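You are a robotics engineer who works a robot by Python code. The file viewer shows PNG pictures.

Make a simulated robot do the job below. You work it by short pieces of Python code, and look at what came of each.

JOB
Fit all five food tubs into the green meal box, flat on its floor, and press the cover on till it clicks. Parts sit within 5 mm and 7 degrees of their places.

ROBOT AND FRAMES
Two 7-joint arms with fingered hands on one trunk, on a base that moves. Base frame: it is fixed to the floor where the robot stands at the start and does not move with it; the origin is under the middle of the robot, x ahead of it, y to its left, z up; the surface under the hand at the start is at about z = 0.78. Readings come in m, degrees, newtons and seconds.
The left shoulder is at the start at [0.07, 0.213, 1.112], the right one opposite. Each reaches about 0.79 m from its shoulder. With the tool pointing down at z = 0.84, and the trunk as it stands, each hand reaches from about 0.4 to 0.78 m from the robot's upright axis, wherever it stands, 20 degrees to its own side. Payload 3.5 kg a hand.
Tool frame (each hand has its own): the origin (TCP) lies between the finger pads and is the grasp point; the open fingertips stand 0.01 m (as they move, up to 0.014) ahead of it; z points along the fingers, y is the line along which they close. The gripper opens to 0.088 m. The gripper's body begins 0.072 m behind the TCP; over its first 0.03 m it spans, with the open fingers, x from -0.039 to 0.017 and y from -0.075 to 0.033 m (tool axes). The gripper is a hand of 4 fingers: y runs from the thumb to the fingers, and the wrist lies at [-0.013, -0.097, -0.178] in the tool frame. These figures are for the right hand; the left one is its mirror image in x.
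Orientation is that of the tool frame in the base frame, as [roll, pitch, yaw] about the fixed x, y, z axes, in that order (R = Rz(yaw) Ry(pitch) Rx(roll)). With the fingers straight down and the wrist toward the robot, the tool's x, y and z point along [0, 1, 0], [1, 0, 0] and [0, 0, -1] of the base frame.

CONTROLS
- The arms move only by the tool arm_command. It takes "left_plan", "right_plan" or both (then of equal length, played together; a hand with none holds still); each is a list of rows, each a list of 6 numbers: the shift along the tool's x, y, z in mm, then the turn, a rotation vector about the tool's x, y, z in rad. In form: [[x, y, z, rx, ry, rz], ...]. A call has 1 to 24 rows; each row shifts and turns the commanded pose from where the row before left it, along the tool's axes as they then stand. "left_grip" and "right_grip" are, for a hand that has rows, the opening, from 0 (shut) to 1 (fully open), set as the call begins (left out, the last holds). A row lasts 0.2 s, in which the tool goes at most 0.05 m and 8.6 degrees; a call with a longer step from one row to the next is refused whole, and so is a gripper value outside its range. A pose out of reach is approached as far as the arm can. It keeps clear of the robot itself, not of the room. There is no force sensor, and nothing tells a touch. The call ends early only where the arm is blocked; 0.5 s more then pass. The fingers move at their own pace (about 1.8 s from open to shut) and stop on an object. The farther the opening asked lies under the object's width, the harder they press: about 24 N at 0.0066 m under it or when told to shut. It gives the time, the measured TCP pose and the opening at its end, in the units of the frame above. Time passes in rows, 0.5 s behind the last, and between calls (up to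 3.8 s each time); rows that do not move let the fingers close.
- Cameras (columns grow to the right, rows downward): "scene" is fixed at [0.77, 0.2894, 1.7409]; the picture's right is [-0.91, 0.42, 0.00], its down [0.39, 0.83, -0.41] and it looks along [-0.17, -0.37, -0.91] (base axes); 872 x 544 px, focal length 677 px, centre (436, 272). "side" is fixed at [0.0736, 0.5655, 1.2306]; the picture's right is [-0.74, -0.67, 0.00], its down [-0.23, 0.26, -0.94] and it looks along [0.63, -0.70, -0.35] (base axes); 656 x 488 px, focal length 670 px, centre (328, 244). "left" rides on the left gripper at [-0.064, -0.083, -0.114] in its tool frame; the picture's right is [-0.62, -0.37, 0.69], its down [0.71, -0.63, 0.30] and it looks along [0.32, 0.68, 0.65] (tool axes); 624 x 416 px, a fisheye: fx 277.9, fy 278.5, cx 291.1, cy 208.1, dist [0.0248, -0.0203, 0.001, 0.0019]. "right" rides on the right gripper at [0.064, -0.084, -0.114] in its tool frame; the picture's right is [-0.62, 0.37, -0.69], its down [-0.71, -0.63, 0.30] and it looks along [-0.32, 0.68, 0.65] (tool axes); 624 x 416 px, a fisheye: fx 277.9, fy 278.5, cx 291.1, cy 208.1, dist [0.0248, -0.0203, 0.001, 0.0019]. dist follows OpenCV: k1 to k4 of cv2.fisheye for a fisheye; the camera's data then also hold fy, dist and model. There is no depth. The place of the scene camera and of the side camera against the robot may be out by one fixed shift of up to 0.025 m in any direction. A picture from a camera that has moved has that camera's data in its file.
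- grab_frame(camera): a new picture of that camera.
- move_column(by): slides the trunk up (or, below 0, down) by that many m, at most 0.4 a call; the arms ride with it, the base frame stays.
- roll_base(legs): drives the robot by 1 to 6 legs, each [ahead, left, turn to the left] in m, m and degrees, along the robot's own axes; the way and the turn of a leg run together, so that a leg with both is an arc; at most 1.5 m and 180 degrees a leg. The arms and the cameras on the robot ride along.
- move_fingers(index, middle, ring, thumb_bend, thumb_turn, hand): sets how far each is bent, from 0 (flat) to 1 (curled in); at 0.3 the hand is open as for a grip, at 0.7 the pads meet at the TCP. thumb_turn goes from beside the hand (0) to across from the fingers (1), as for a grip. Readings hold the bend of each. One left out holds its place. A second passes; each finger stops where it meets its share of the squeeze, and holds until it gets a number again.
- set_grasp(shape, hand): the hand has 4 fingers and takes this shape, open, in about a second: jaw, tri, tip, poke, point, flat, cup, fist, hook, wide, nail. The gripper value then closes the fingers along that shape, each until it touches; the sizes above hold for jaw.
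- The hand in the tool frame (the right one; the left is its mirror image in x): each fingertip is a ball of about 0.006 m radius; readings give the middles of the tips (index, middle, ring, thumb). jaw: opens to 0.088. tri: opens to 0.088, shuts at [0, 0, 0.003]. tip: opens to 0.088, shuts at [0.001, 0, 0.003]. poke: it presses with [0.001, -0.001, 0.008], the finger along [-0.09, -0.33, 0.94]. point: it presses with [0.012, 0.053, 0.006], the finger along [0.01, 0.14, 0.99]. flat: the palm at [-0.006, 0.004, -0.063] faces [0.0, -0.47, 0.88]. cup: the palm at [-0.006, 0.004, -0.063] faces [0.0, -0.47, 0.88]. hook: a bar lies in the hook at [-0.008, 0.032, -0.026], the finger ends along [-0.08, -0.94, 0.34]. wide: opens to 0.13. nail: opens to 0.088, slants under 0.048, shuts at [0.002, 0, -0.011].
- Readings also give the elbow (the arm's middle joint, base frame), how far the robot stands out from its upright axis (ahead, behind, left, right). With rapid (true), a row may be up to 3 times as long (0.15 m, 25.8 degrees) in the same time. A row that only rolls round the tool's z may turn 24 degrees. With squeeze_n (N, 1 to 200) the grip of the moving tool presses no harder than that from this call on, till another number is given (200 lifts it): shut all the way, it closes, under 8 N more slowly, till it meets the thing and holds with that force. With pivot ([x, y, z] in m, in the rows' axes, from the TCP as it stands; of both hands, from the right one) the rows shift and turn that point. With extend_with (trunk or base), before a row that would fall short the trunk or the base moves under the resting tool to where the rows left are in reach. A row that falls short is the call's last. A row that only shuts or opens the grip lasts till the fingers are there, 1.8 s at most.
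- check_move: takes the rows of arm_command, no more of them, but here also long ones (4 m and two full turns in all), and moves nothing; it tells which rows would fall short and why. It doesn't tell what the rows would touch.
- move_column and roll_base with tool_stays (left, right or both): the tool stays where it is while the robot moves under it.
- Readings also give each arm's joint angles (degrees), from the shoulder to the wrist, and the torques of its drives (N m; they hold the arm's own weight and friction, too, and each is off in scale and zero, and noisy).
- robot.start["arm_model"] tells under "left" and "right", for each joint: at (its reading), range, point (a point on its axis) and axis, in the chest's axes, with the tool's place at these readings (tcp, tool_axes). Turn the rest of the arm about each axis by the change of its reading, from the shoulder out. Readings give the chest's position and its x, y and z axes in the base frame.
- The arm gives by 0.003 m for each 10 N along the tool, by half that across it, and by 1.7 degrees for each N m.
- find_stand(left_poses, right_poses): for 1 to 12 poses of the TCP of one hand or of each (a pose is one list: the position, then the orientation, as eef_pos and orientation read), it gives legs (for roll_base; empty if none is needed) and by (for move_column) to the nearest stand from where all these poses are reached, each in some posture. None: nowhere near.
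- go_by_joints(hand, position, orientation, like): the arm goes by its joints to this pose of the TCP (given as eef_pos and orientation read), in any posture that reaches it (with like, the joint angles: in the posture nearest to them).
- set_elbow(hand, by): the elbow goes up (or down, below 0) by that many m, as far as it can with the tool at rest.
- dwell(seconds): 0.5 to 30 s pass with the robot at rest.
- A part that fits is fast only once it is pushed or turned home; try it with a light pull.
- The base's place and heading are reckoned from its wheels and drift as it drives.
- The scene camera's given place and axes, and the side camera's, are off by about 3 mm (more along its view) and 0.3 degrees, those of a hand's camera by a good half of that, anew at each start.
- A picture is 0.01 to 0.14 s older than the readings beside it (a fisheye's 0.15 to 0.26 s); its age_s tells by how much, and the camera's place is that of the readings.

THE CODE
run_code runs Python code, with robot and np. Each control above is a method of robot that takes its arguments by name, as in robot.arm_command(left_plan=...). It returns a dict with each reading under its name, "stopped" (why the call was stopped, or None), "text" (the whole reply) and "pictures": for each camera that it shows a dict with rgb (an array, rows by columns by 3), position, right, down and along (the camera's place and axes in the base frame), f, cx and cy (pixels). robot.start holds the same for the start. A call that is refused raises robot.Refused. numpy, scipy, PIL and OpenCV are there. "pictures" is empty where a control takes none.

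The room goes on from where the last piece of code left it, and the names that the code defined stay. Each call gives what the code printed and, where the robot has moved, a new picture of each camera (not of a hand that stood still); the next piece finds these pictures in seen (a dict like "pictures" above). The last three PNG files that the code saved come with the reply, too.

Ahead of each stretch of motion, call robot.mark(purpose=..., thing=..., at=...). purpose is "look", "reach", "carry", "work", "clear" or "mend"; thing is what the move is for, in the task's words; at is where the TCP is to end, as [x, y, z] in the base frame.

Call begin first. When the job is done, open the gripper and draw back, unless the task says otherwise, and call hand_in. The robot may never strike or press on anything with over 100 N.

Request:
begin()

```text
The code runs in /workdir/runs/start0.
time: 0.0
left_eef_pos: [0.5129, 0.2291, 1.0916]
left_orientation: [-179.9, 0.0, 90.0]
left_gripper_width: 0.0877
left_shape: jaw
left_bend: [0.3, 0.3, 0.3, 0.3, 0.97]
left_fingertips: [[-0.0049, 0.0488, 0.002], [0.0088, 0.0499, 0.0032], [0.0232, 0.0507, 0.0001], [0.0001, -0.0505, 0.001]]
left_joint angles: [167.3, 23.1, 19.2, 110.4, 31.4, -19.6, -16.1]
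left_joint torques: [7.69, -2.8, 3.59, -4.7, -0.24, 0.4, -0.01]
left_elbow: [0.1592, 0.3186, 1.3754]
right_eef_pos: [0.5232, -0.2036, 1.119]
right_orientation: [-179.9, -0.1, 90.1]
right_gripper_width: 0.0876
right_shape: jaw
right_bend: [0.3, 0.3, 0.3, 0.3, 0.97]
right_fingertips: [[0.0045, 0.0486, 0.0022], [-0.0087, 0.0501, 0.0031], [-0.0235, 0.05, -0.0004], [0.0005, -0.05, 0.0014]]
right_joint angles: [162.2, 25.9, 33.1, 103.8, 45.1, -21.8, -19.2]
right_joint torques: [10.07, -2.31, 3.0, -4.41, -0.26, 0.33, -0.02]
right_elbow: [0.1738, -0.3262, 1.3645]
trunk travel left (down, up): [-0.675, 0.165]
robot x, y, heading: [-0.0029, 0.0005, 0.0]
stands out: [0.588, 0.265, 0.389, 0.401]
chest position: [0.0028, -0.0023, 1.1115]
chest axes: [[1.0, 0.0, -0.0026], [0.0, 1.0, 0.0], [0.0026, 0.0, 1.0]]
at 0 s; pictures: scene, right, left, side
```

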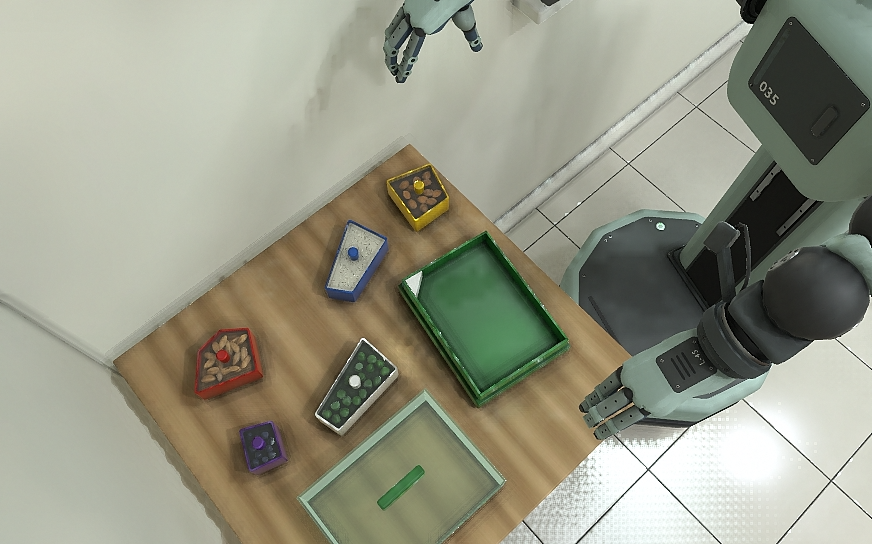

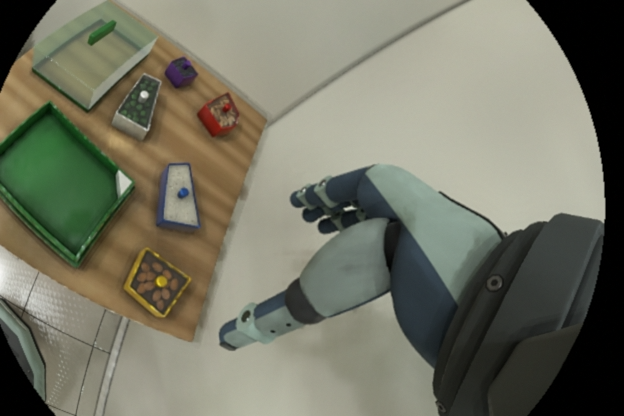

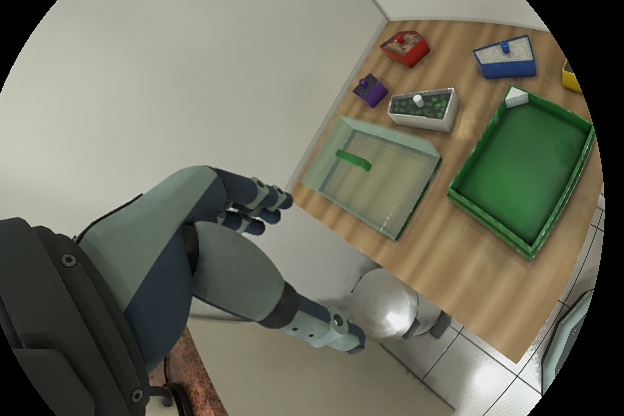

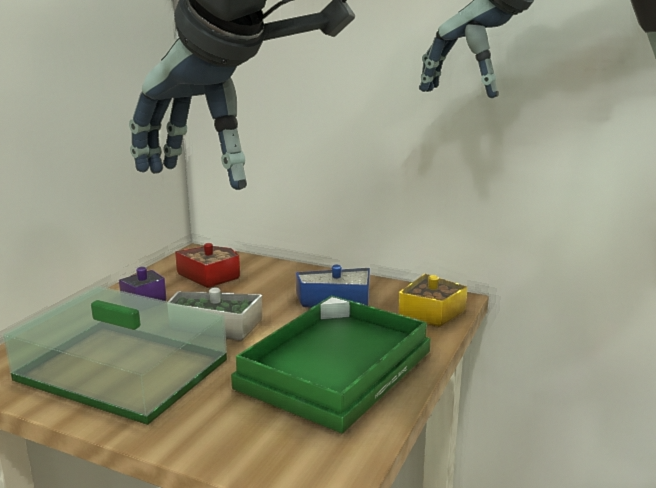

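```python
import cv2, pickle, json
from PIL import Image
S=robot.start
print(S.keys())
P0=S['pictures']
for k,v in P0.items():
    print(k,{a:(b if a!='rgb' else b.shape) for a,b in v.items()})
def crop(pic,x0,y0,x1,y1,s,name,grid=None):
    im=pic['rgb'] if isinstance(pic,dict) else pic
    c=cv2.resize(im[y0:y1,x0:x1],None,fx=s,fy=s,interpolation=cv2.INTER_CUBIC)
    c=np.ascontiguousarray(c)
    if grid:
        for x in range((x0//grid+1)*grid,x1,grid):
            X=int((x-x0+0.5)*s); cv2.line(c,(X,0),(X,8),(255,255,0),1); cv2.putText(c,str(x),(X-10,20),0,0.4,(255,255,0),1)
        for y in range((y0//grid+1)*grid,y1,grid):
            Y=int((y-y0+0.5)*s); cv2.line(c,(0,Y),(8,Y),(255,255,0),1); cv2.putText(c,str(y),(10,Y+4),0,0.4,(255,255,0),1)
    if name: Image.fromarray(c).save(name)
    return c
crop(P0['scene'],180,140,600,544,3,'a.png',20)
crop(P0['side'],0,220,500,450,3,'b.png',20)
print(S['arm_model'])
```

```text
dict_keys(['stopped', 'text', 'time', 'left_eef_pos', 'left_orientation', 'left_gripper_width', 'left_shape', 'left_bend', 'left_fingertips', 'left_joint angles', 'left_joint torques', 'left_elbow', 'right_eef_pos', 'right_orientation', 'right_gripper_width', 'right_shape', 'right_bend', 'right_fingertips', 'right_joint angles', 'right_joint torques', 'right_elbow', 'trunk travel left (down, up)', 'robot x, y, heading', 'stands out', 'chest position', 'chest axes', 'pictures', 'arm_model'])
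scene {'position': array([0.77  , 0.2894, 1.7409]), 'right': array([-0.9062,  0.4228,  0.    ]), 'down': array([ 0.3866,  0.8285, -0.4052]), 'along': array([-0.1713, -0.3672, -0.9142]), 'f': 677.3, 'cx': 436.0, 'cy': 272.0, 'age_s': 0.031, 'rgb': (544, 872, 3)}
right {'position': array([ 0.4413, -0.1404,  1.2324]), 'right': array([ 0.369 , -0.6199,  0.6925]), 'down': array([-0.6307, -0.7143, -0.3033]), 'along': array([ 0.6827, -0.3248, -0.6546]), 'f': 277.9, 'cx': 291.1, 'cy': 208.1, 'fy': 278.5, 'dist': array([ 0.0248, -0.0203,  0.001 ,  0.0019]), 'model': 'fisheye', 'age_s': 0.216, 'rgb': (416, 624, 3)}
left {'position': array([0.4302, 0.1641, 1.2058]), 'right': array([-0.3698, -0.6194, -0.6926]), 'down': array([-0.6296,  0.7152, -0.3034]), 'along': array([ 0.6832,  0.3239, -0.6545]), 'f': 277.9, 'cx': 291.1, 'cy': 208.1, 'fy': 278.5, 'dist': array([ 0.0248, -0.0203,  0.001 ,  0.0019]), 'model': 'fisheye', 'age_s': 0.189, 'rgb': (416, 624, 3)}
side {'position': array([0.0736, 0.5655, 1.2306]), 'right': array([-0.7438, -0.6684,  0.    ]), 'down': array([-0.2332,  0.2595, -0.9371]), 'along': array([ 0.6264, -0.697 , -0.3489]), 'f': 670.4, 'cx': 328.0, 'cy': 244.0, 'age_s': 0.041, 'rgb': (488, 656, 3)}
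{'left': {'at': [167.29, 23.08, 19.25, 110.35, 31.38, -19.57, -16.15], 'range': [[-66.0, 170.0], [-23.0, 147.0], [-147.0, 147.0], [2.0, 144.0], [-84.0, 84.0], [-115.0, 115.0], [-172.0, 172.0]], 'point': [[0.0671, 0.1454, 0.0003], [0.0671, 0.2128, 0.0003], [0.0848, 0.2475, 0.0798], [0.1536, 0.3197, 0.263], [0.3505, 0.2341, 0.2009], [0.4102, 0.2408, 0.1607], [0.4435, 0.2408, 0.117]], 'axis': [[0.0, -1.0, 0.0], [-0.9761, 0.0, 0.2175], [-0.2001, -0.3919, -0.898], [0.2412, 0.8686, -0.4329], [0.5179, 0.262, 0.8143], [0.2215, -0.9606, 0.1682], [-0.6051, -0.0001, 0.7961]], 'slides': [False, False, False, False, False, False, False], 'tcp': [0.5078, 0.2283, -0.0167], 'tool_axes': [[-0.0001, 1.0, 0.0001], [1.0, 0.0001, 0.0042], [0.0042, 0.0001, -1.0]]}, 'right': {'at': [162.16, 25.87, 33.15, 103.83, 45.06, -21.78, -19.22], 'range': [[-66.0, 170.0], [-23.0, 147.0], [-147.0, 147.0], [2.0, 144.0], [-84.0, 84.0], [-115.0, 115.0], [-172.0, 172.0]], 'point': [[0.0671, -0.1454, 0.0003], [0.0671, -0.2129, 0.0003], [0.0913, -0.2516, 0.0762], [0.173, -0.3275, 0.2525], [0.3594, -0.2073, 0.2251], [0.4202, -0.2162, 0.187], [0.4535, -0.2161, 0.1432]], 'axis': [[0.0, -1.0, 0.0], [0.9527, 0.0, -0.3039], [0.2735, -0.4363, 0.8572], [-0.4099, 0.7533, 0.5142], [-0.4735, 0.3061, -0.8259], [-0.2623, -0.9441, -0.1995], [0.6051, 0.0002, -0.7961]], 'slides': [False, False, False, False, False, False, False], 'tcp': [0.5178, -0.2035, 0.0096], 'tool_axes': [[0.0002, 1.0, 0.0004], [1.0, -0.0002, 0.0041], [0.0041, 0.0004, -1.0]]}}
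at 0 s; pictures: a.png, b.png
```

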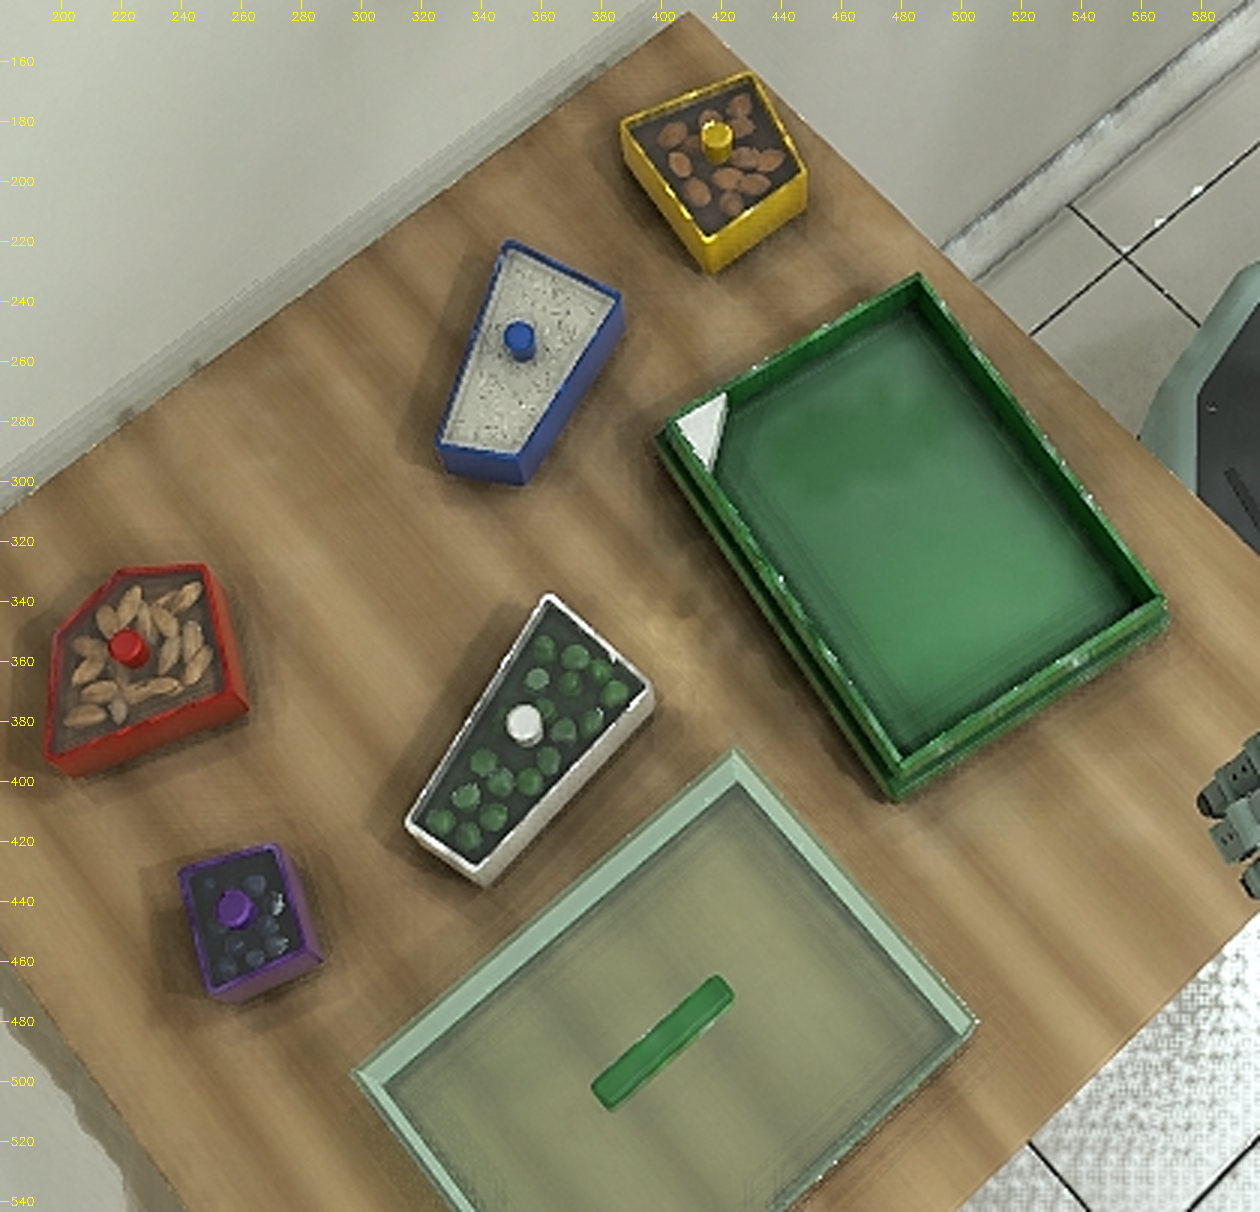

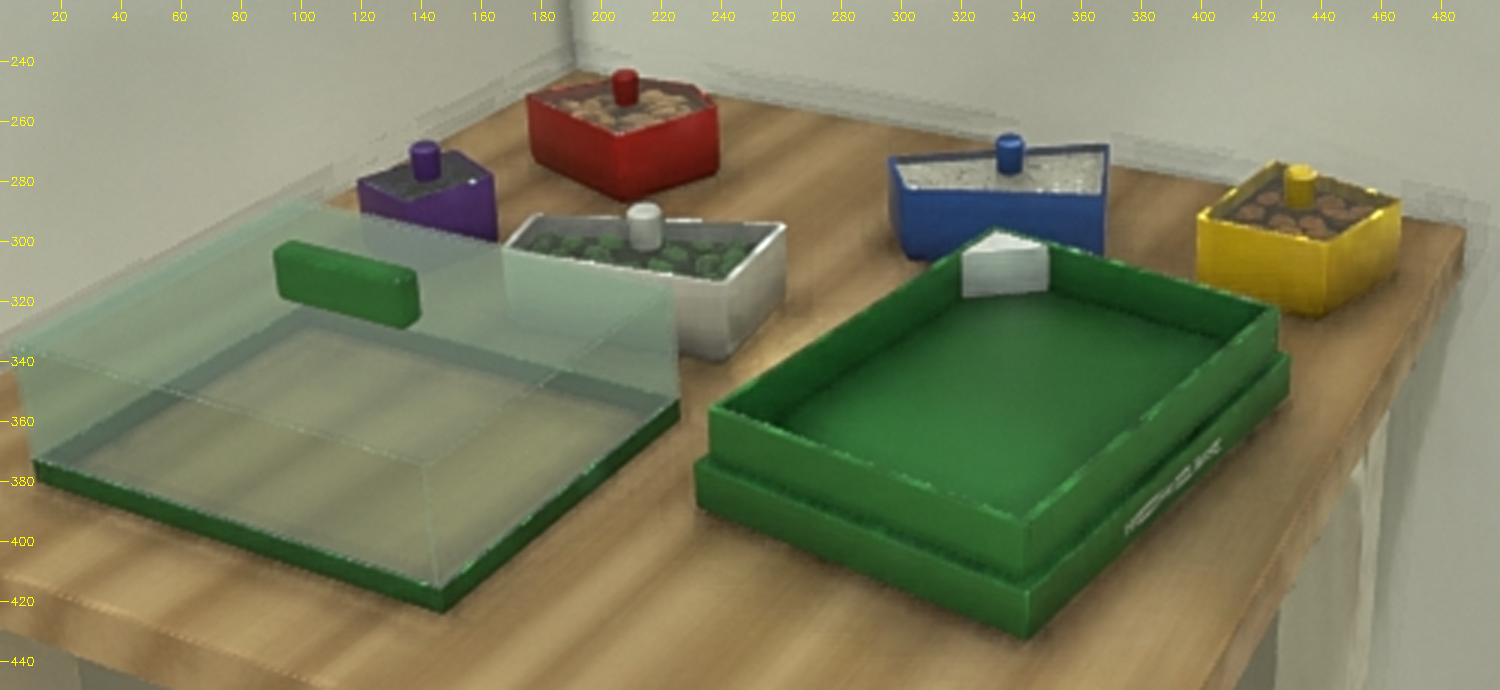

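```python
crop(P0['right'],0,0,280,350,4,'a.png',20)
crop(P0['left'],280,0,624,290,4,'b.png',20)
g=robot.grab_frame(camera='scene')
print(g.keys())
p=g['pictures']['scene']
print(np.abs(p['rgb'].astype(int)-P0['scene']['rgb']).mean(), g.get('time'))
```

```text
dict_keys(['stopped', 'text', 'taken', 'pictures'])
0.8057879114948732 None
at 0 s; pictures: a.png, b.png
```

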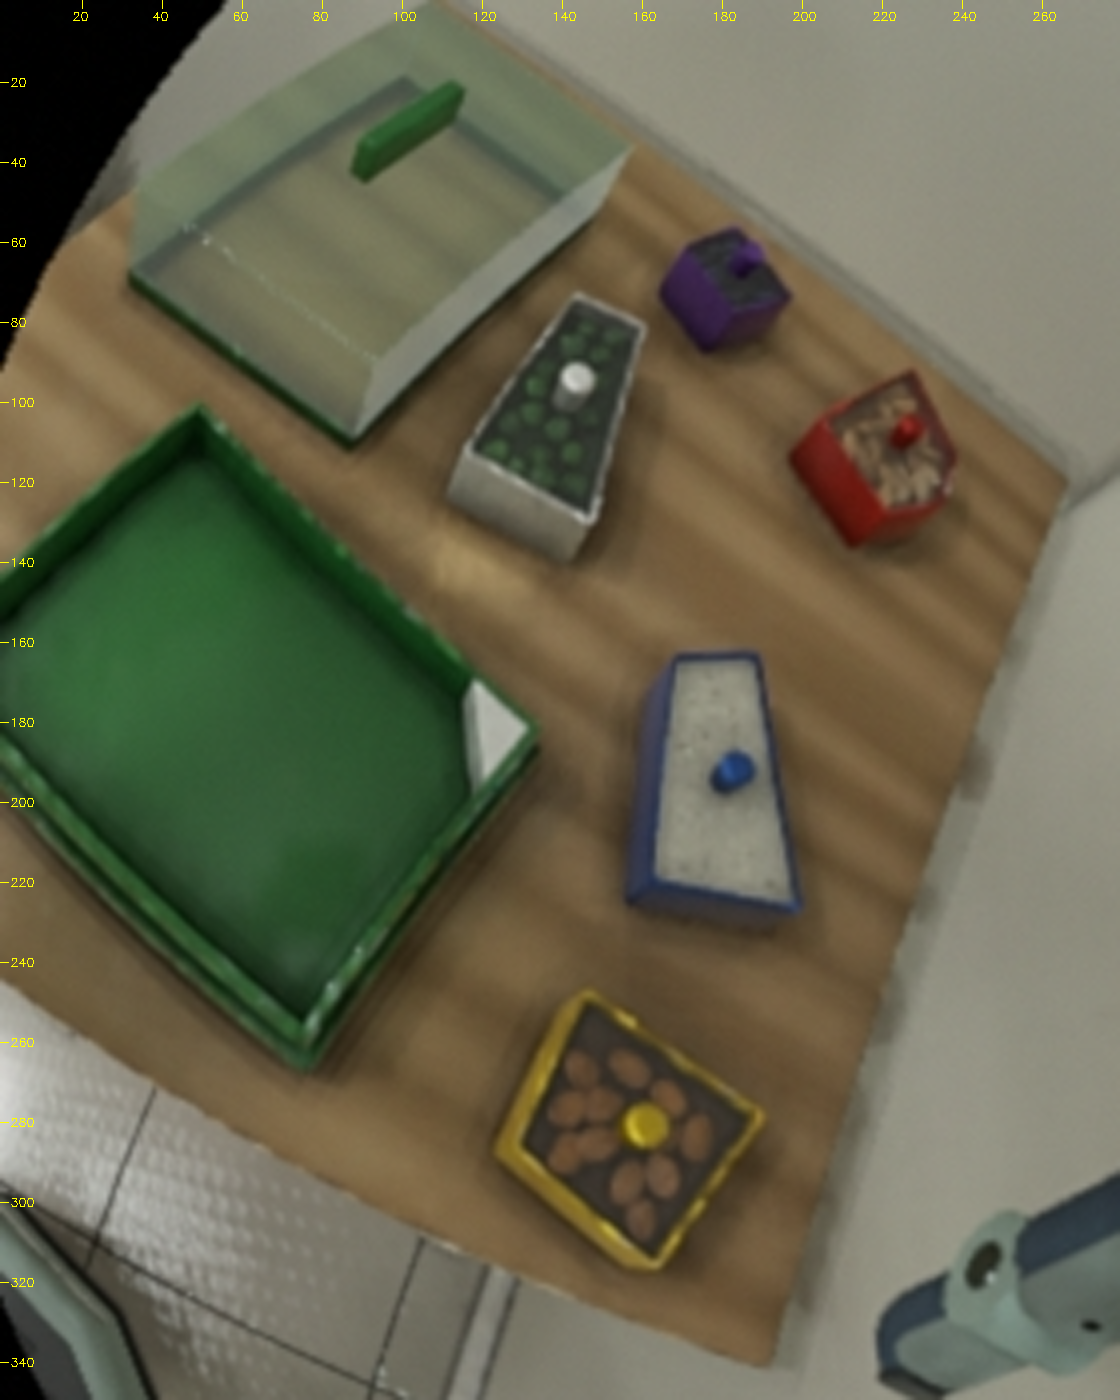

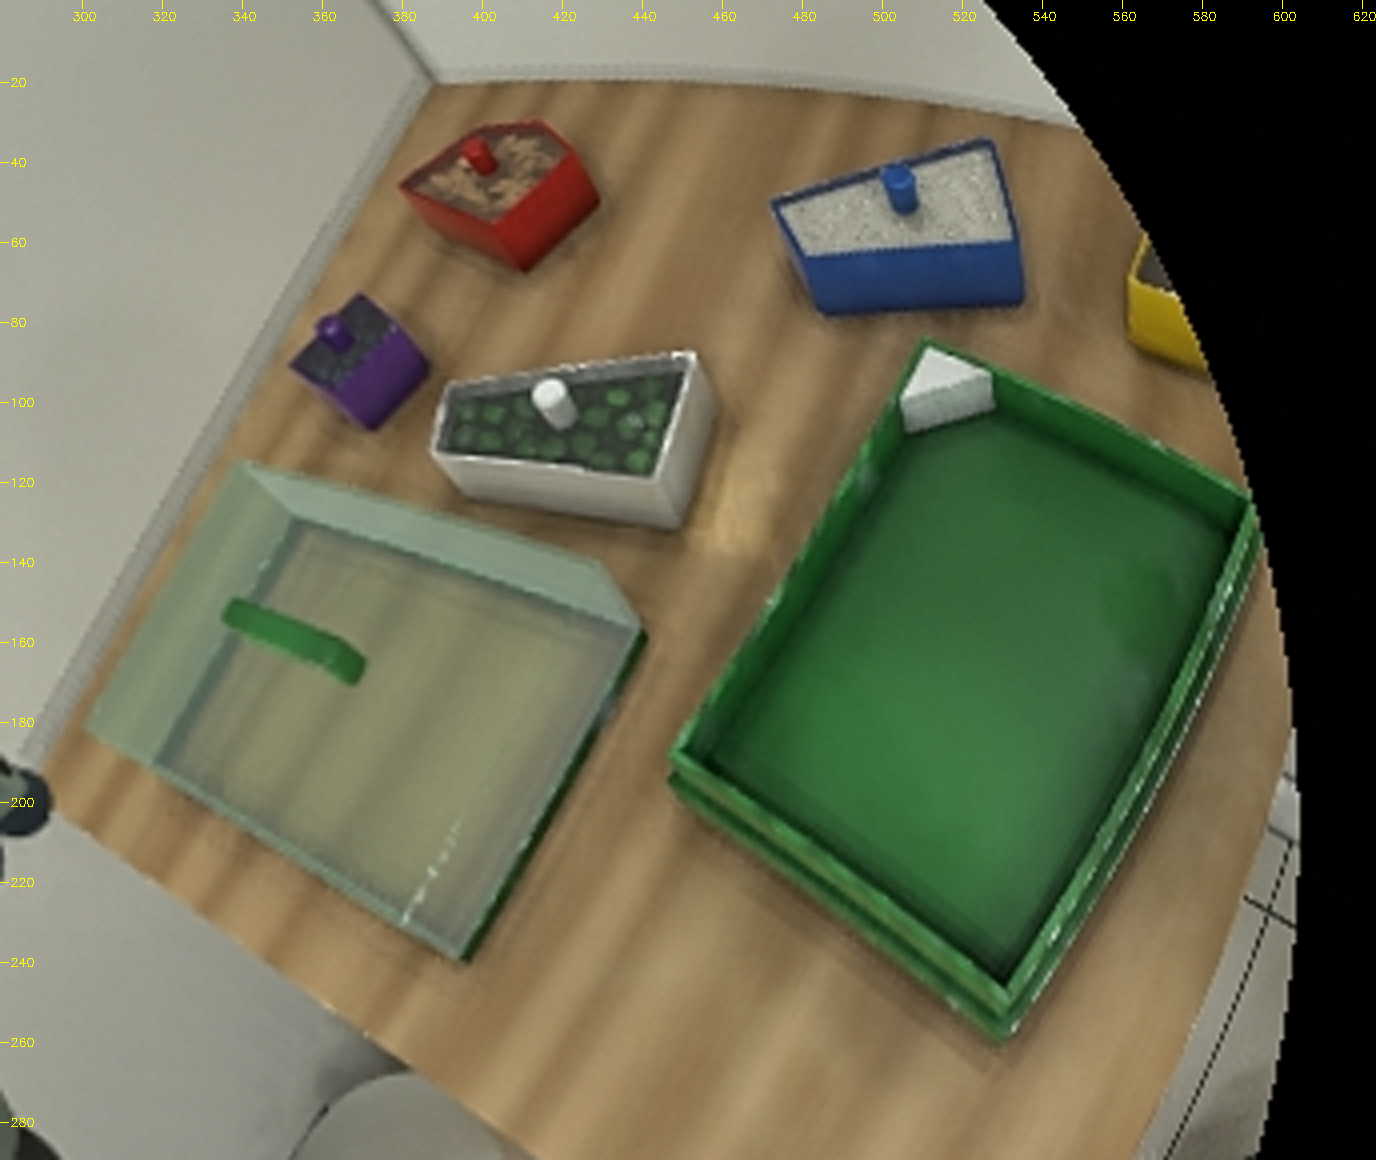

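```python
from scipy.optimize import least_squares
from scipy.spatial.transform import Rotation as Rot
def camR(c): return np.array([c['right'],c['down'],c['along']],float).T
def orth(R):
    u,s,vt=np.linalg.svd(R); return u@vt
def mkcam(c,dp=np.zeros(3),dr=np.zeros(3)):
    d={k:c[k] for k in c if k not in('right','down','along','position')}
    d['R']=orth(camR(c))@Rot.from_rotvec(dr).as_matrix(); d['p']=np.array(c['position'])+dp
    return d
def proj(c,X):
    X=np.atleast_2d(X); q=(X-c['p'])@c['R']
    if c.get('model')=='fisheye':
        r=np.hypot(q[:,0],q[:,1]); th=np.arctan2(r,q[:,2]); k=c['dist']
        td=th*(1+k[0]*th**2+k[1]*th**4+k[2]*th**6+k[3]*th**8)
        return np.c_[c['f']*td*q[:,0]/r+c['cx'],c['fy']*td*q[:,1]/r+c['cy']]-0.5
    return np.c_[c['f']*q[:,0]/q[:,2]+c['cx'],c['f']*q[:,1]/q[:,2]+c['cy']]-0.5
def ray(c,uv):
    uv=np.atleast_2d(np.array(uv,float))+0.5
    if c.get('model')=='fisheye':
        x=(uv[:,0]-c['cx'])/c['f']; y=(uv[:,1]-c['cy'])/c['fy']; td=np.hypot(x,y); th=td.copy(); k=c['dist']
        for _ in range(20): th=td/(1+k[0]*th**2+k[1]*th**4+k[2]*th**6+k[3]*th**8)
        q=np.c_[np.sin(th)*x/td,np.sin(th)*y/td,np.cos(th)]
    else:
        q=np.c_[(uv[:,0]-c['cx'])/c['f'],(uv[:,1]-c['cy'])/c['f'],np.ones(len(uv))]; q/=np.linalg.norm(q,axis=1)[:,None]
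    return q@c['R'].T
def onz(c,uv,z):
    d=ray(c,uv); t=(z-c['p'][2])/d[:,2]; return c['p']+d*t[:,None]
def cv(d,x0,y0,s): return {k:np.array([x0+(v[0]+.5)/s-.5,y0+(v[1]+.5)/s-.5]) for k,v in d.items()}
obs={}
obs['scene']=cv(dict(Y1=(622,122),Y2=(751,73),Y3=(806,171),Y4=(708,243),Yk=(716,136),B1=(506,240),B2=(622,293),B3=(522,455),B4=(437,445),Bk=(518,336),R1=(121,570),R2=(206,565),R3=(233,692),R4=(45,757),R5=(56,634),Rk=(126,647),W1=(548,594),W2=(652,685),W3=(478,872),W4=(405,824),Wk=(523,721),P1=(180,872),P2=(276,845),P3=(305,951),P4=(210,992),Pk=(234,908),G1=(667,420),G2=(919,274),G3=(1166,601),G4=(899,777),C1=(735,750),C2=(976,1021),C4=(354,1075)),180,140,3)
obs['side']=cv(dict(Rk=(625,74),Pk=(425,146),Wk=(644,208),Bk=(1010,139),Yk=(1300,171),Y3=(1324,240),Y4=(1198,214),Y1=(1277,161),Y2=(1401,200),B1=(1109,145),B2=(1103,195),B3=(903,191),B4=(889,157),R3=(618,135),R4=(527,95),R2=(718,104),R1=(697,83),W1=(785,223),W2=(724,282),W3=(503,248),W4=(537,214),P4=(359,181),P1=(456,151),P2=(494,176),P3=(403,204),G1=(995,229),G2=(1279,307),G3=(1029,521),G4=(709,406),C1=(676,287),C2=(424,464),C3=(12,343),C4=(290,202),G3b=(1027,640),G4b=(696,507),C1b=(680,420),C2b=(443,614),C3b=(35,480)),0,220,3)
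obs['right']=cv(dict(Yk=(647,1124),Bk=(736,769),Wk=(577,378),Rk=(909,428),Pk=(752,254),Y4=(588,990),Y1=(764,1114),Y2=(655,1269),Y3=(515,1150),B1=(801,910),B2=(649,882),B3=(673,655),B4=(759,652),W1=(596,520),W2=(464,452),W3=(576,293),W4=(646,326),R4=(914,371),R3=(822,417),R2=(881,513),R1=(946,494),R5=(958,458),G1=(538,731),G2=(308,1045),G4=(199,404),C1b=(350,451),C2b=(129,284),C4=(633,149)),0,0,4)
obs['left']=cv(dict(Rk=(475,147),Pk=(330,325),Wk=(549,392),Bk=(899,177),B1=(993,139),B2=(1015,243),B3=(803,257),B4=(771,202),W1=(695,352),W2=(660,482),W3=(431,454),W4=(447,383),R4=(400,187),R3=(495,225),R2=(572,149),R1=(541,121),R5=(481,127),G1=(925,341),G2=(1254,499),G3=(1008,996),G4=(671,751),C4=(243,459),C1=(597,561),C3=(84,729),C2b=(467,964),C1b=(648,636),G3b=(1003,1044)),280,0,4)
cn=['scene','side','right','left']
names=sorted({k for c in obs for k in obs[c]}); names=[n for n in names if sum(n in obs[c] for c in obs)>=2]
def tri(cams,uvs):
    A=np.zeros((3,3));b=np.zeros(3)
    for c,uv in zip(cams,uvs):
        d=ray(c,uv)[0];M=np.eye(3)-np.outer(d,d);A+=M;b+=M@c['p']
    return np.linalg.solve(A,b)
C0={c:mkcam(P0[c]) for c in cn}
X0=np.array([tri([C0[c] for c in cn if n in obs[c]],[obs[c][n] for c in cn if n in obs[c]]) for n in names])
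def unpack(x):
    cams={}
    for i,c in enumerate(cn):
        dp=x[6*i:6*i+3]+(x[24:27] if i<2 else 0); cams[c]=mkcam(P0[c],dp,x[6*i+3:6*i+6])
    return cams,x[27:].reshape(-1,3)
def res(x):
    cams,X=unpack(x); r=[]
    for c in cn:
        idx=[i for i,n in enumerate(names) if n in obs[c]]
        r+=list(((proj(cams[c],X[idx])-np.array([obs[c][names[i]] for i in idx]))/0.5).ravel())
    for i,c in enumerate(cn):
        r+=list(x[6*i:6*i+3]/(0.003 if i<2 else 0.0015))+list(x[6*i+3:6*i+6]/np.radians(0.3 if i<2 else 0.17))
    r+=list(x[24:27]/0.015)
    return np.array(r)
sol=least_squares(res,np.r_[np.zeros(27),X0.ravel()],loss='soft_l1',x_scale=0.001)
CAM,X=unpack(sol.x); PT=dict(zip(names,X))
np.set_printoptions(precision=4,suppress=True,linewidth=150)
print(sol.x[:24].reshape(4,6),sol.x[24:27],np.sqrt(np.mean(sol.fun**2)))
for n in names: print(n,PT[n],[np.round(proj(CAM[c],PT[n])[0]-obs[c][n],1).tolist() for c in cn if n in obs[c]])
```

```text
[[ 0.0007 -0.0016  0.0002 -0.0008 -0.0019 -0.0025]
 [-0.0011  0.0018 -0.0003  0.0015  0.0022  0.0032]
 [-0.0008  0.0012 -0.0001  0.0004 -0.0035  0.0001]
 [ 0.0009 -0.0012  0.0001  0.0008  0.0012 -0.0032]] [-0.0137  0.0029 -0.0012] 0.9300426064633359
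B1 [ 0.6712 -0.2144  0.819 ] [[0.3, 0.0], [-0.1, -0.0], [0.2, 0.5], [-0.7, 0.0]]
B2 [ 0.6306 -0.1591  0.8203] [[0.1, 1.2], [0.2, -0.1], [0.4, -0.1], [0.5, 0.0]]
B3 [ 0.7101 -0.0978  0.8219] [[-0.2, 1.2], [0.5, -1.6], [-0.0, 0.1], [0.2, 0.5]]
B4 [ 0.7449 -0.1221  0.821 ] [[-0.0, 0.1], [-0.1, -0.3], [-0.3, 0.5], [-0.1, -0.1]]
Bk [ 0.6871 -0.1526  0.8366] [[0.6, -0.1], [0.1, 0.3], [0.8, -0.1], [-0.4, -0.0]]
C1 [0.6771 0.0816 0.8433] [[-0.1, -0.3], [-2.4, -0.1], [0.6, 0.2]]
C1b [0.6763 0.0811 0.7788] [[-0.3, -0.3], [0.1, 0.5], [0.1, 0.3]]
C2 [0.6331 0.2323 0.8426] [[-0.0, 0.8], [0.5, -0.1]]
C2b [0.632  0.2332 0.7791] [[-0.4, -0.0], [-0.7, 0.0], [0.5, -0.4]]
C3 [0.8344 0.2924 0.8448] [[-0.0, -0.1], [0.1, 0.0]]
C4 [0.8806 0.1404 0.8422] [[-0.5, -0.1], [0.9, 0.2], [-0.4, -0.5], [-0.7, 0.3]]
G1 [ 0.6377 -0.0854  0.8245] [[0.2, 0.2], [0.2, 0.1], [0.1, -0.0], [-0.2, -0.2]]
G2 [ 0.49   -0.1063  0.8245] [[-0.3, -0.3], [0.1, 0.4], [-0.2, -1.0], [0.4, -0.2]]
G3 [0.4616 0.097  0.8265] [[-0.2, -1.2], [-0.6, 0.1], [0.2, 0.3]]
G3b [0.4561 0.1025 0.7814] [[0.4, -0.0], [-0.7, -0.0]]
G4 [0.6112 0.1177 0.8251] [[0.4, -2.4], [-0.2, 0.4], [0.4, -0.2], [-0.2, -0.1]]
P1 [0.9241 0.0225 0.8197] [[0.0, -0.0], [-0.0, 0.0]]
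P2 [0.881  0.0291 0.8197] [[0.0, -0.1], [-0.1, 0.0]]
P3 [0.885  0.0793 0.8198] [[-0.0, 0.4], [0.5, -0.1]]
P4 [0.9287 0.0778 0.8191] [[-0.0, 0.0], [0.0, -0.0]]
Pk [0.9046 0.0522 0.8366] [[-0.1, -0.0], [0.2, 0.3], [0.0, -0.8], [0.0, -0.1]]
R1 [ 0.9045 -0.1251  0.8217] [[0.0, -0.1], [-1.2, -0.2], [-0.6, 2.6], [-0.0, -0.3]]
R2 [ 0.8667 -0.11    0.8226] [[0.2, -0.1], [-0.3, -0.0], [1.9, -0.1], [0.4, 0.3]]
R3 [ 0.8755 -0.0468  0.8211] [[-0.2, -0.5], [-0.2, -0.2], [-0.6, 0.2], [-0.2, 0.4]]
R4 [ 0.9639 -0.0527  0.8196] [[0.2, 0.6], [0.2, 0.1], [0.3, 0.1], [-0.1, -0.7]]
R5 [ 0.9424 -0.1088  0.8194] [[-0.1, -0.2], [-0.1, -0.2], [-0.0, 0.3]]
Rk [ 0.9111 -0.0817  0.8368] [[0.1, -0.3], [-0.1, 0.4], [1.3, -0.7], [0.0, 0.4]]
W1 [ 0.7247 -0.0287  0.8212] [[-0.1, -0.0], [-0.3, -0.2], [-0.8, 0.8], [-0.1, -0.2]]
W2 [0.6975 0.0328 0.8205] [[0.1, 0.2], [0.5, 0.2], [-0.2, 0.0], [-0.8, -0.6]]
W3 [0.8028 0.0792 0.8214] [[-0.1, 0.2], [-0.0, -0.1], [-0.4, 0.0], [0.2, -0.3]]
W4 [0.8248 0.0447 0.8209] [[-0.1, -0.2], [-0.7, -0.2], [-0.1, 0.1], [0.5, 0.2]]
Wk [0.7582 0.029  0.838 ] [[0.4, 0.4], [0.2, 0.2], [0.6, -0.1], [0.0, -0.4]]
Y1 [ 0.5906 -0.2534  0.8204] [[-0.2, 0.1], [-0.2, -0.3], [-0.3, 0.9]]
Y2 [ 0.5158 -0.2531  0.8198] [[-0.0, -0.1], [0.1, 0.1], [-0.0, -0.2]]
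Y3 [ 0.5156 -0.1853  0.8217] [[-0.1, 0.1], [1.2, 0.0], [0.0, -0.6]]
Y4 [ 0.5791 -0.1686  0.8218] [[-0.3, -0.2], [0.1, 0.1], [-0.3, -0.1]]
Yk [ 0.5523 -0.2154  0.8372] [[0.3, -0.0], [-0.2, 0.1], [0.2, 0.0]]
at 0 s; pictures: none, as the robot has not moved
```

```python
def ortho(c,z,xr,yr,res_=0.0004,img=None):
    # picture: up=+x, left=+y
    xs=np.arange(xr[1],xr[0],-res_); ys=np.arange(yr[1],yr[0],-res_)
    Y,Xg=np.meshgrid(ys,xs); uv=proj(c,np.c_[Xg.ravel(),Y.ravel(),np.full(Xg.size,z)]).astype(np.float32)
    o=cv2.remap(c['rgb'] if img is None else img,uv[:,0].reshape(Xg.shape),uv[:,1].reshape(Xg.shape),cv2.INTER_CUBIC)
    f=lambda p:(np.c_[(yr[1]-np.atleast_2d(p)[:,1])/res_,(xr[1]-np.atleast_2d(p)[:,0])/res_])
    return np.ascontiguousarray(o),f
def gridon(o,f,xr,yr,st=0.02):
    for x in np.arange(np.ceil(xr[0]/st)*st,xr[1],st):
        v=int(round(f([x,yr[1]])[0,1])); cv2.line(o,(0,v),(10,v),(255,255,0),1); cv2.putText(o,'%.2f'%x,(12,v+4),0,0.4,(255,255,0),1)
    for y in np.arange(np.ceil(yr[0]/st)*st,yr[1],st):
        u=int(round(f([xr[1],y])[0,0])); cv2.line(o,(u,0),(u,10),(255,255,0),1); cv2.putText(o,'%.2f'%y,(u-15,22),0,0.4,(255,255,0),1)
def poly(o,pts,col=(255,0,255),closed=True,th=1):
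    cv2.polylines(o,[np.round(np.array(pts)*16).astype(np.int32)],closed,col,th,cv2.LINE_AA,4)
xr=(0.44,0.99);yr=(-0.28,0.31)
o,f=ortho(CAM['scene'],0.8207,xr,yr,0.00045)
gridon(o,f,xr,yr)
for n in names:
    u=f(PT[n])[0]
    if n[0]!='C' and n[-1] not in 'kb':
        cv2.circle(o,tuple(np.round(u).astype(int)),2,(255,0,255),-1); cv2.putText(o,n,tuple(np.round(u+4).astype(int)),0,0.5,(0,255,255),1)
Image.fromarray(o).save('a.png')
```

```text
at 0 s; pictures: a.png
```

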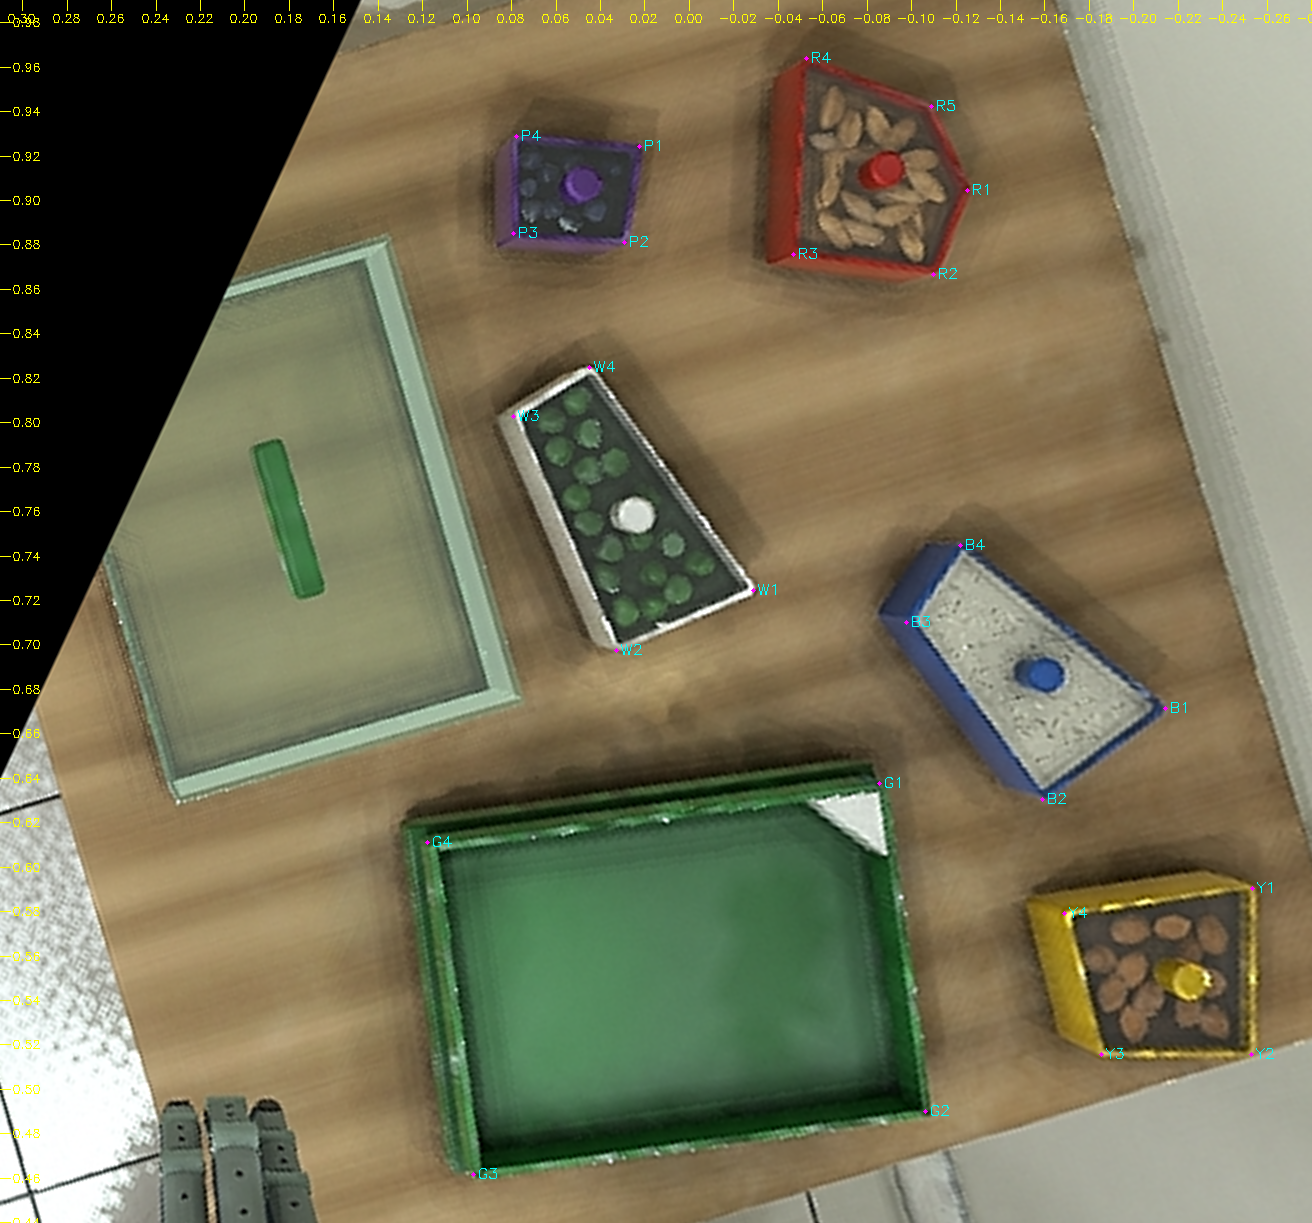

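```python
c=CAM['scene']
print('wall foot',onz(c,[(500,234),(600,155),(740,40)],0.0))
print('table corners',onz(c,[(410,144),(113,360),(630,357),(240,540),(505,540)],0.78))
print('left cam table corner',onz(CAM['left'],[(517,362),(292,198),(389,20)],0.78))
print('right cam table corner',onz(CAM['right'],[(193,341),(267,121)],0.78))
print('right cam wall foot',onz(CAM['right'],[(122,320),(104,410)],0.0))
crop(P0['scene'],440,0,872,450,3,'a.png',20)
crop(P0['side'],300,0,656,488,2,'b.png',20)
```

```text
wall foot [[ 0.2169 -0.4371  0.    ]
 [-0.1813 -0.5493  0.    ]
 [-0.8305 -0.7445  0.    ]]
table corners [[ 0.5195 -0.3268  0.78  ]
 [ 1.0678 -0.1648  0.78  ]
 [ 0.378   0.1497  0.78  ]
 [ 0.9759  0.1482  0.78  ]
 [ 0.6588  0.295   0.78  ]]
left cam table corner [[ 0.3596  0.2004  0.78  ]
 [ 0.8933  0.3567  0.78  ]
 [ 1.0658 -0.1669  0.78  ]]
right cam table corner [[ 0.5207 -0.3303  0.78  ]
 [ 1.062  -0.1672  0.78  ]]
right cam wall foot [[ 0.5349 -0.3413  0.    ]
 [ 0.1571 -0.4866  0.    ]]
at 0 s; pictures: a.png, b.png
```

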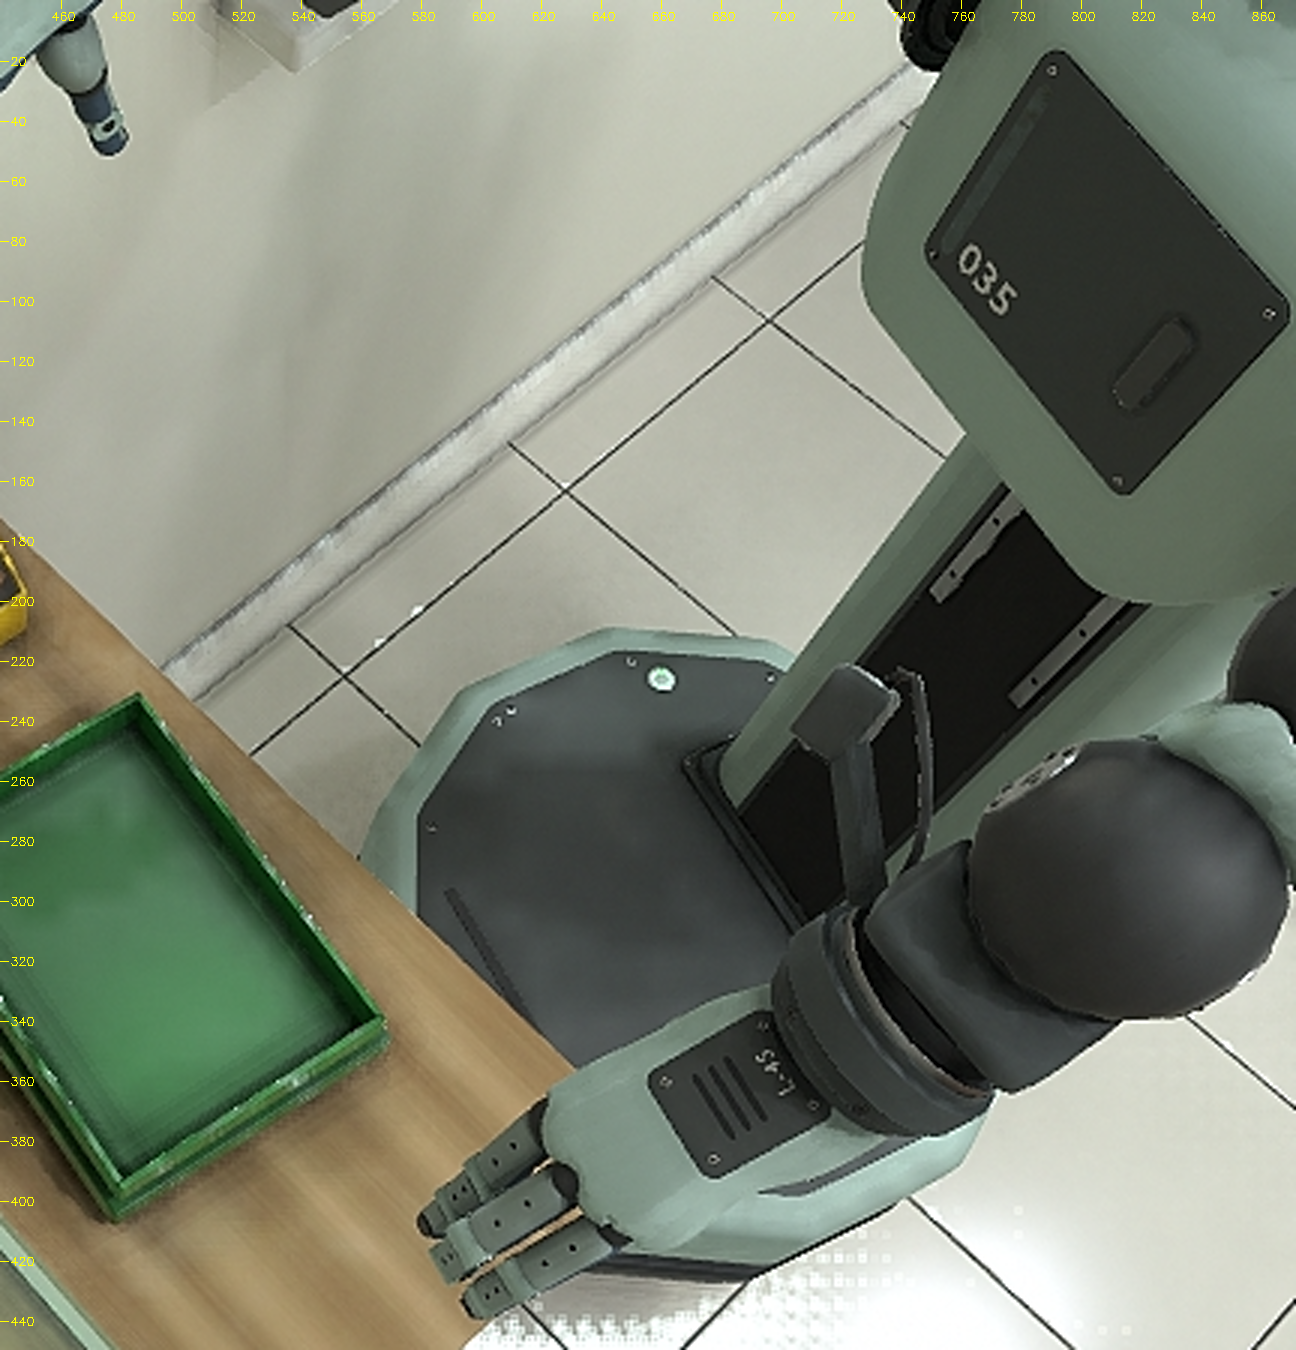

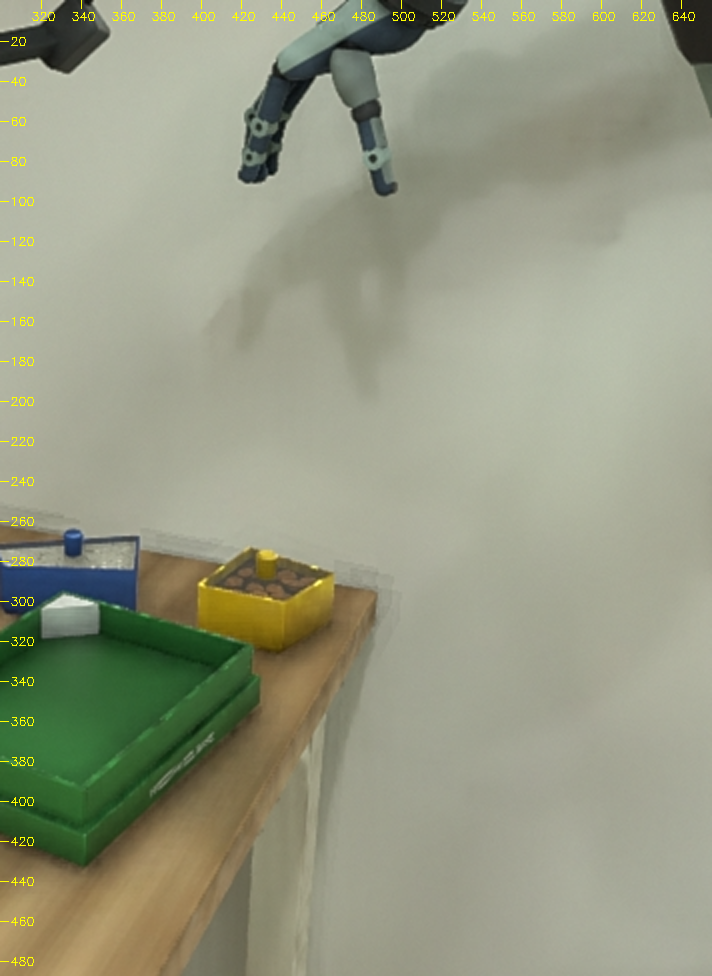

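```python
AM=S['arm_model']
def rv(a,t):
    a=np.array(a,float);a=a/np.linalg.norm(a);K=np.array([[0,-a[2],a[1]],[a[2],0,-a[0]],[-a[1],a[0],0]])
    return np.eye(3)+np.sin(t)*K+(1-np.cos(t))*K@K
def fk(h,q,full=False):
    m=AM[h];R=np.eye(3);t=np.zeros(3);pts=[];axs=[]
    for i in range(7):
        p=np.array(m['point'][i]);a=np.array(m['axis'][i]);a=a/np.linalg.norm(a)
        pts.append(R@p+t);axs.append(R@a)
        Ri=rv(a,np.radians(q[i]-m['at'][i])); t=R@(p-Ri@p)+t; R=R@Ri
    tcp=R@np.array(m['tcp'])+t; Rt=R@orth(np.array(m['tool_axes']).T)
    return (tcp,Rt,np.array(pts),np.array(axs)) if full else (tcp,Rt)
for h in('left','right'):
    t,R,pts,ax=fk(h,AM[h]['at'],True); print(h,t,R,np.linalg.norm(np.diff(pts,axis=0),axis=1))
print(onz(CAM['left'],[(388,305),(430,330),(170,370),(180,330)],0.0),onz(CAM['left'],[(388,305),(430,330),(170,370),(180,330)],0.3),onz(CAM['left'],[(170,370),(180,330),(225,410)],0.75))
crop(P0['left'],100,200,624,416,3,'a.png',20)
def Rdown(yaw): return Rot.from_euler('xyz',[180,0,yaw],degrees=True).as_matrix()
r=robot.find_stand(right_poses=[[0.911,-0.082,0.83,180,0,90],[0.905,0.052,0.83,180,0,90],[0.5,0.05,0.84,180,0,90]]); print(r)
```

```text
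left [ 0.5078  0.2283 -0.0167] [[-0.0001  1.      0.0042]
 [ 1.      0.0001  0.0001]
 [ 0.0001  0.0042 -1.    ]] [0.0674 0.0885 0.2086 0.2235 0.0723 0.0549]
right [ 0.5178 -0.2035  0.0096] [[ 0.0002  1.      0.0041]
 [ 1.     -0.0002  0.0004]
 [ 0.0004  0.0041 -1.    ]] [0.0675 0.0886 0.2086 0.2235 0.0723 0.055 ]
[[0.7859 0.5791 0.    ]
 [0.5731 0.4842 0.    ]
 [1.4562 2.8972 0.    ]
 [1.7331 2.4817 0.    ]] [[0.6977 0.4755 0.3   ]
 [0.5377 0.4043 0.3   ]
 [1.2012 2.217  0.3   ]
 [1.4092 1.9048 0.3   ]] [[0.8187 1.1966 0.75  ]
 [0.9233 1.0395 0.75  ]
 [0.5709 0.8806 0.75  ]]
{'stopped': None, 'text': 'legs: [[0.15, -0.15, 0.0], [0.0, 0.0, 60.0]]\nby: -0.1', 'legs': [[0.15, -0.15, 0.0], [0.0, 0.0, 60.0]], 'by': -0.1, 'pictures': {}}
at 0 s; pictures: scene, side, a.png
```

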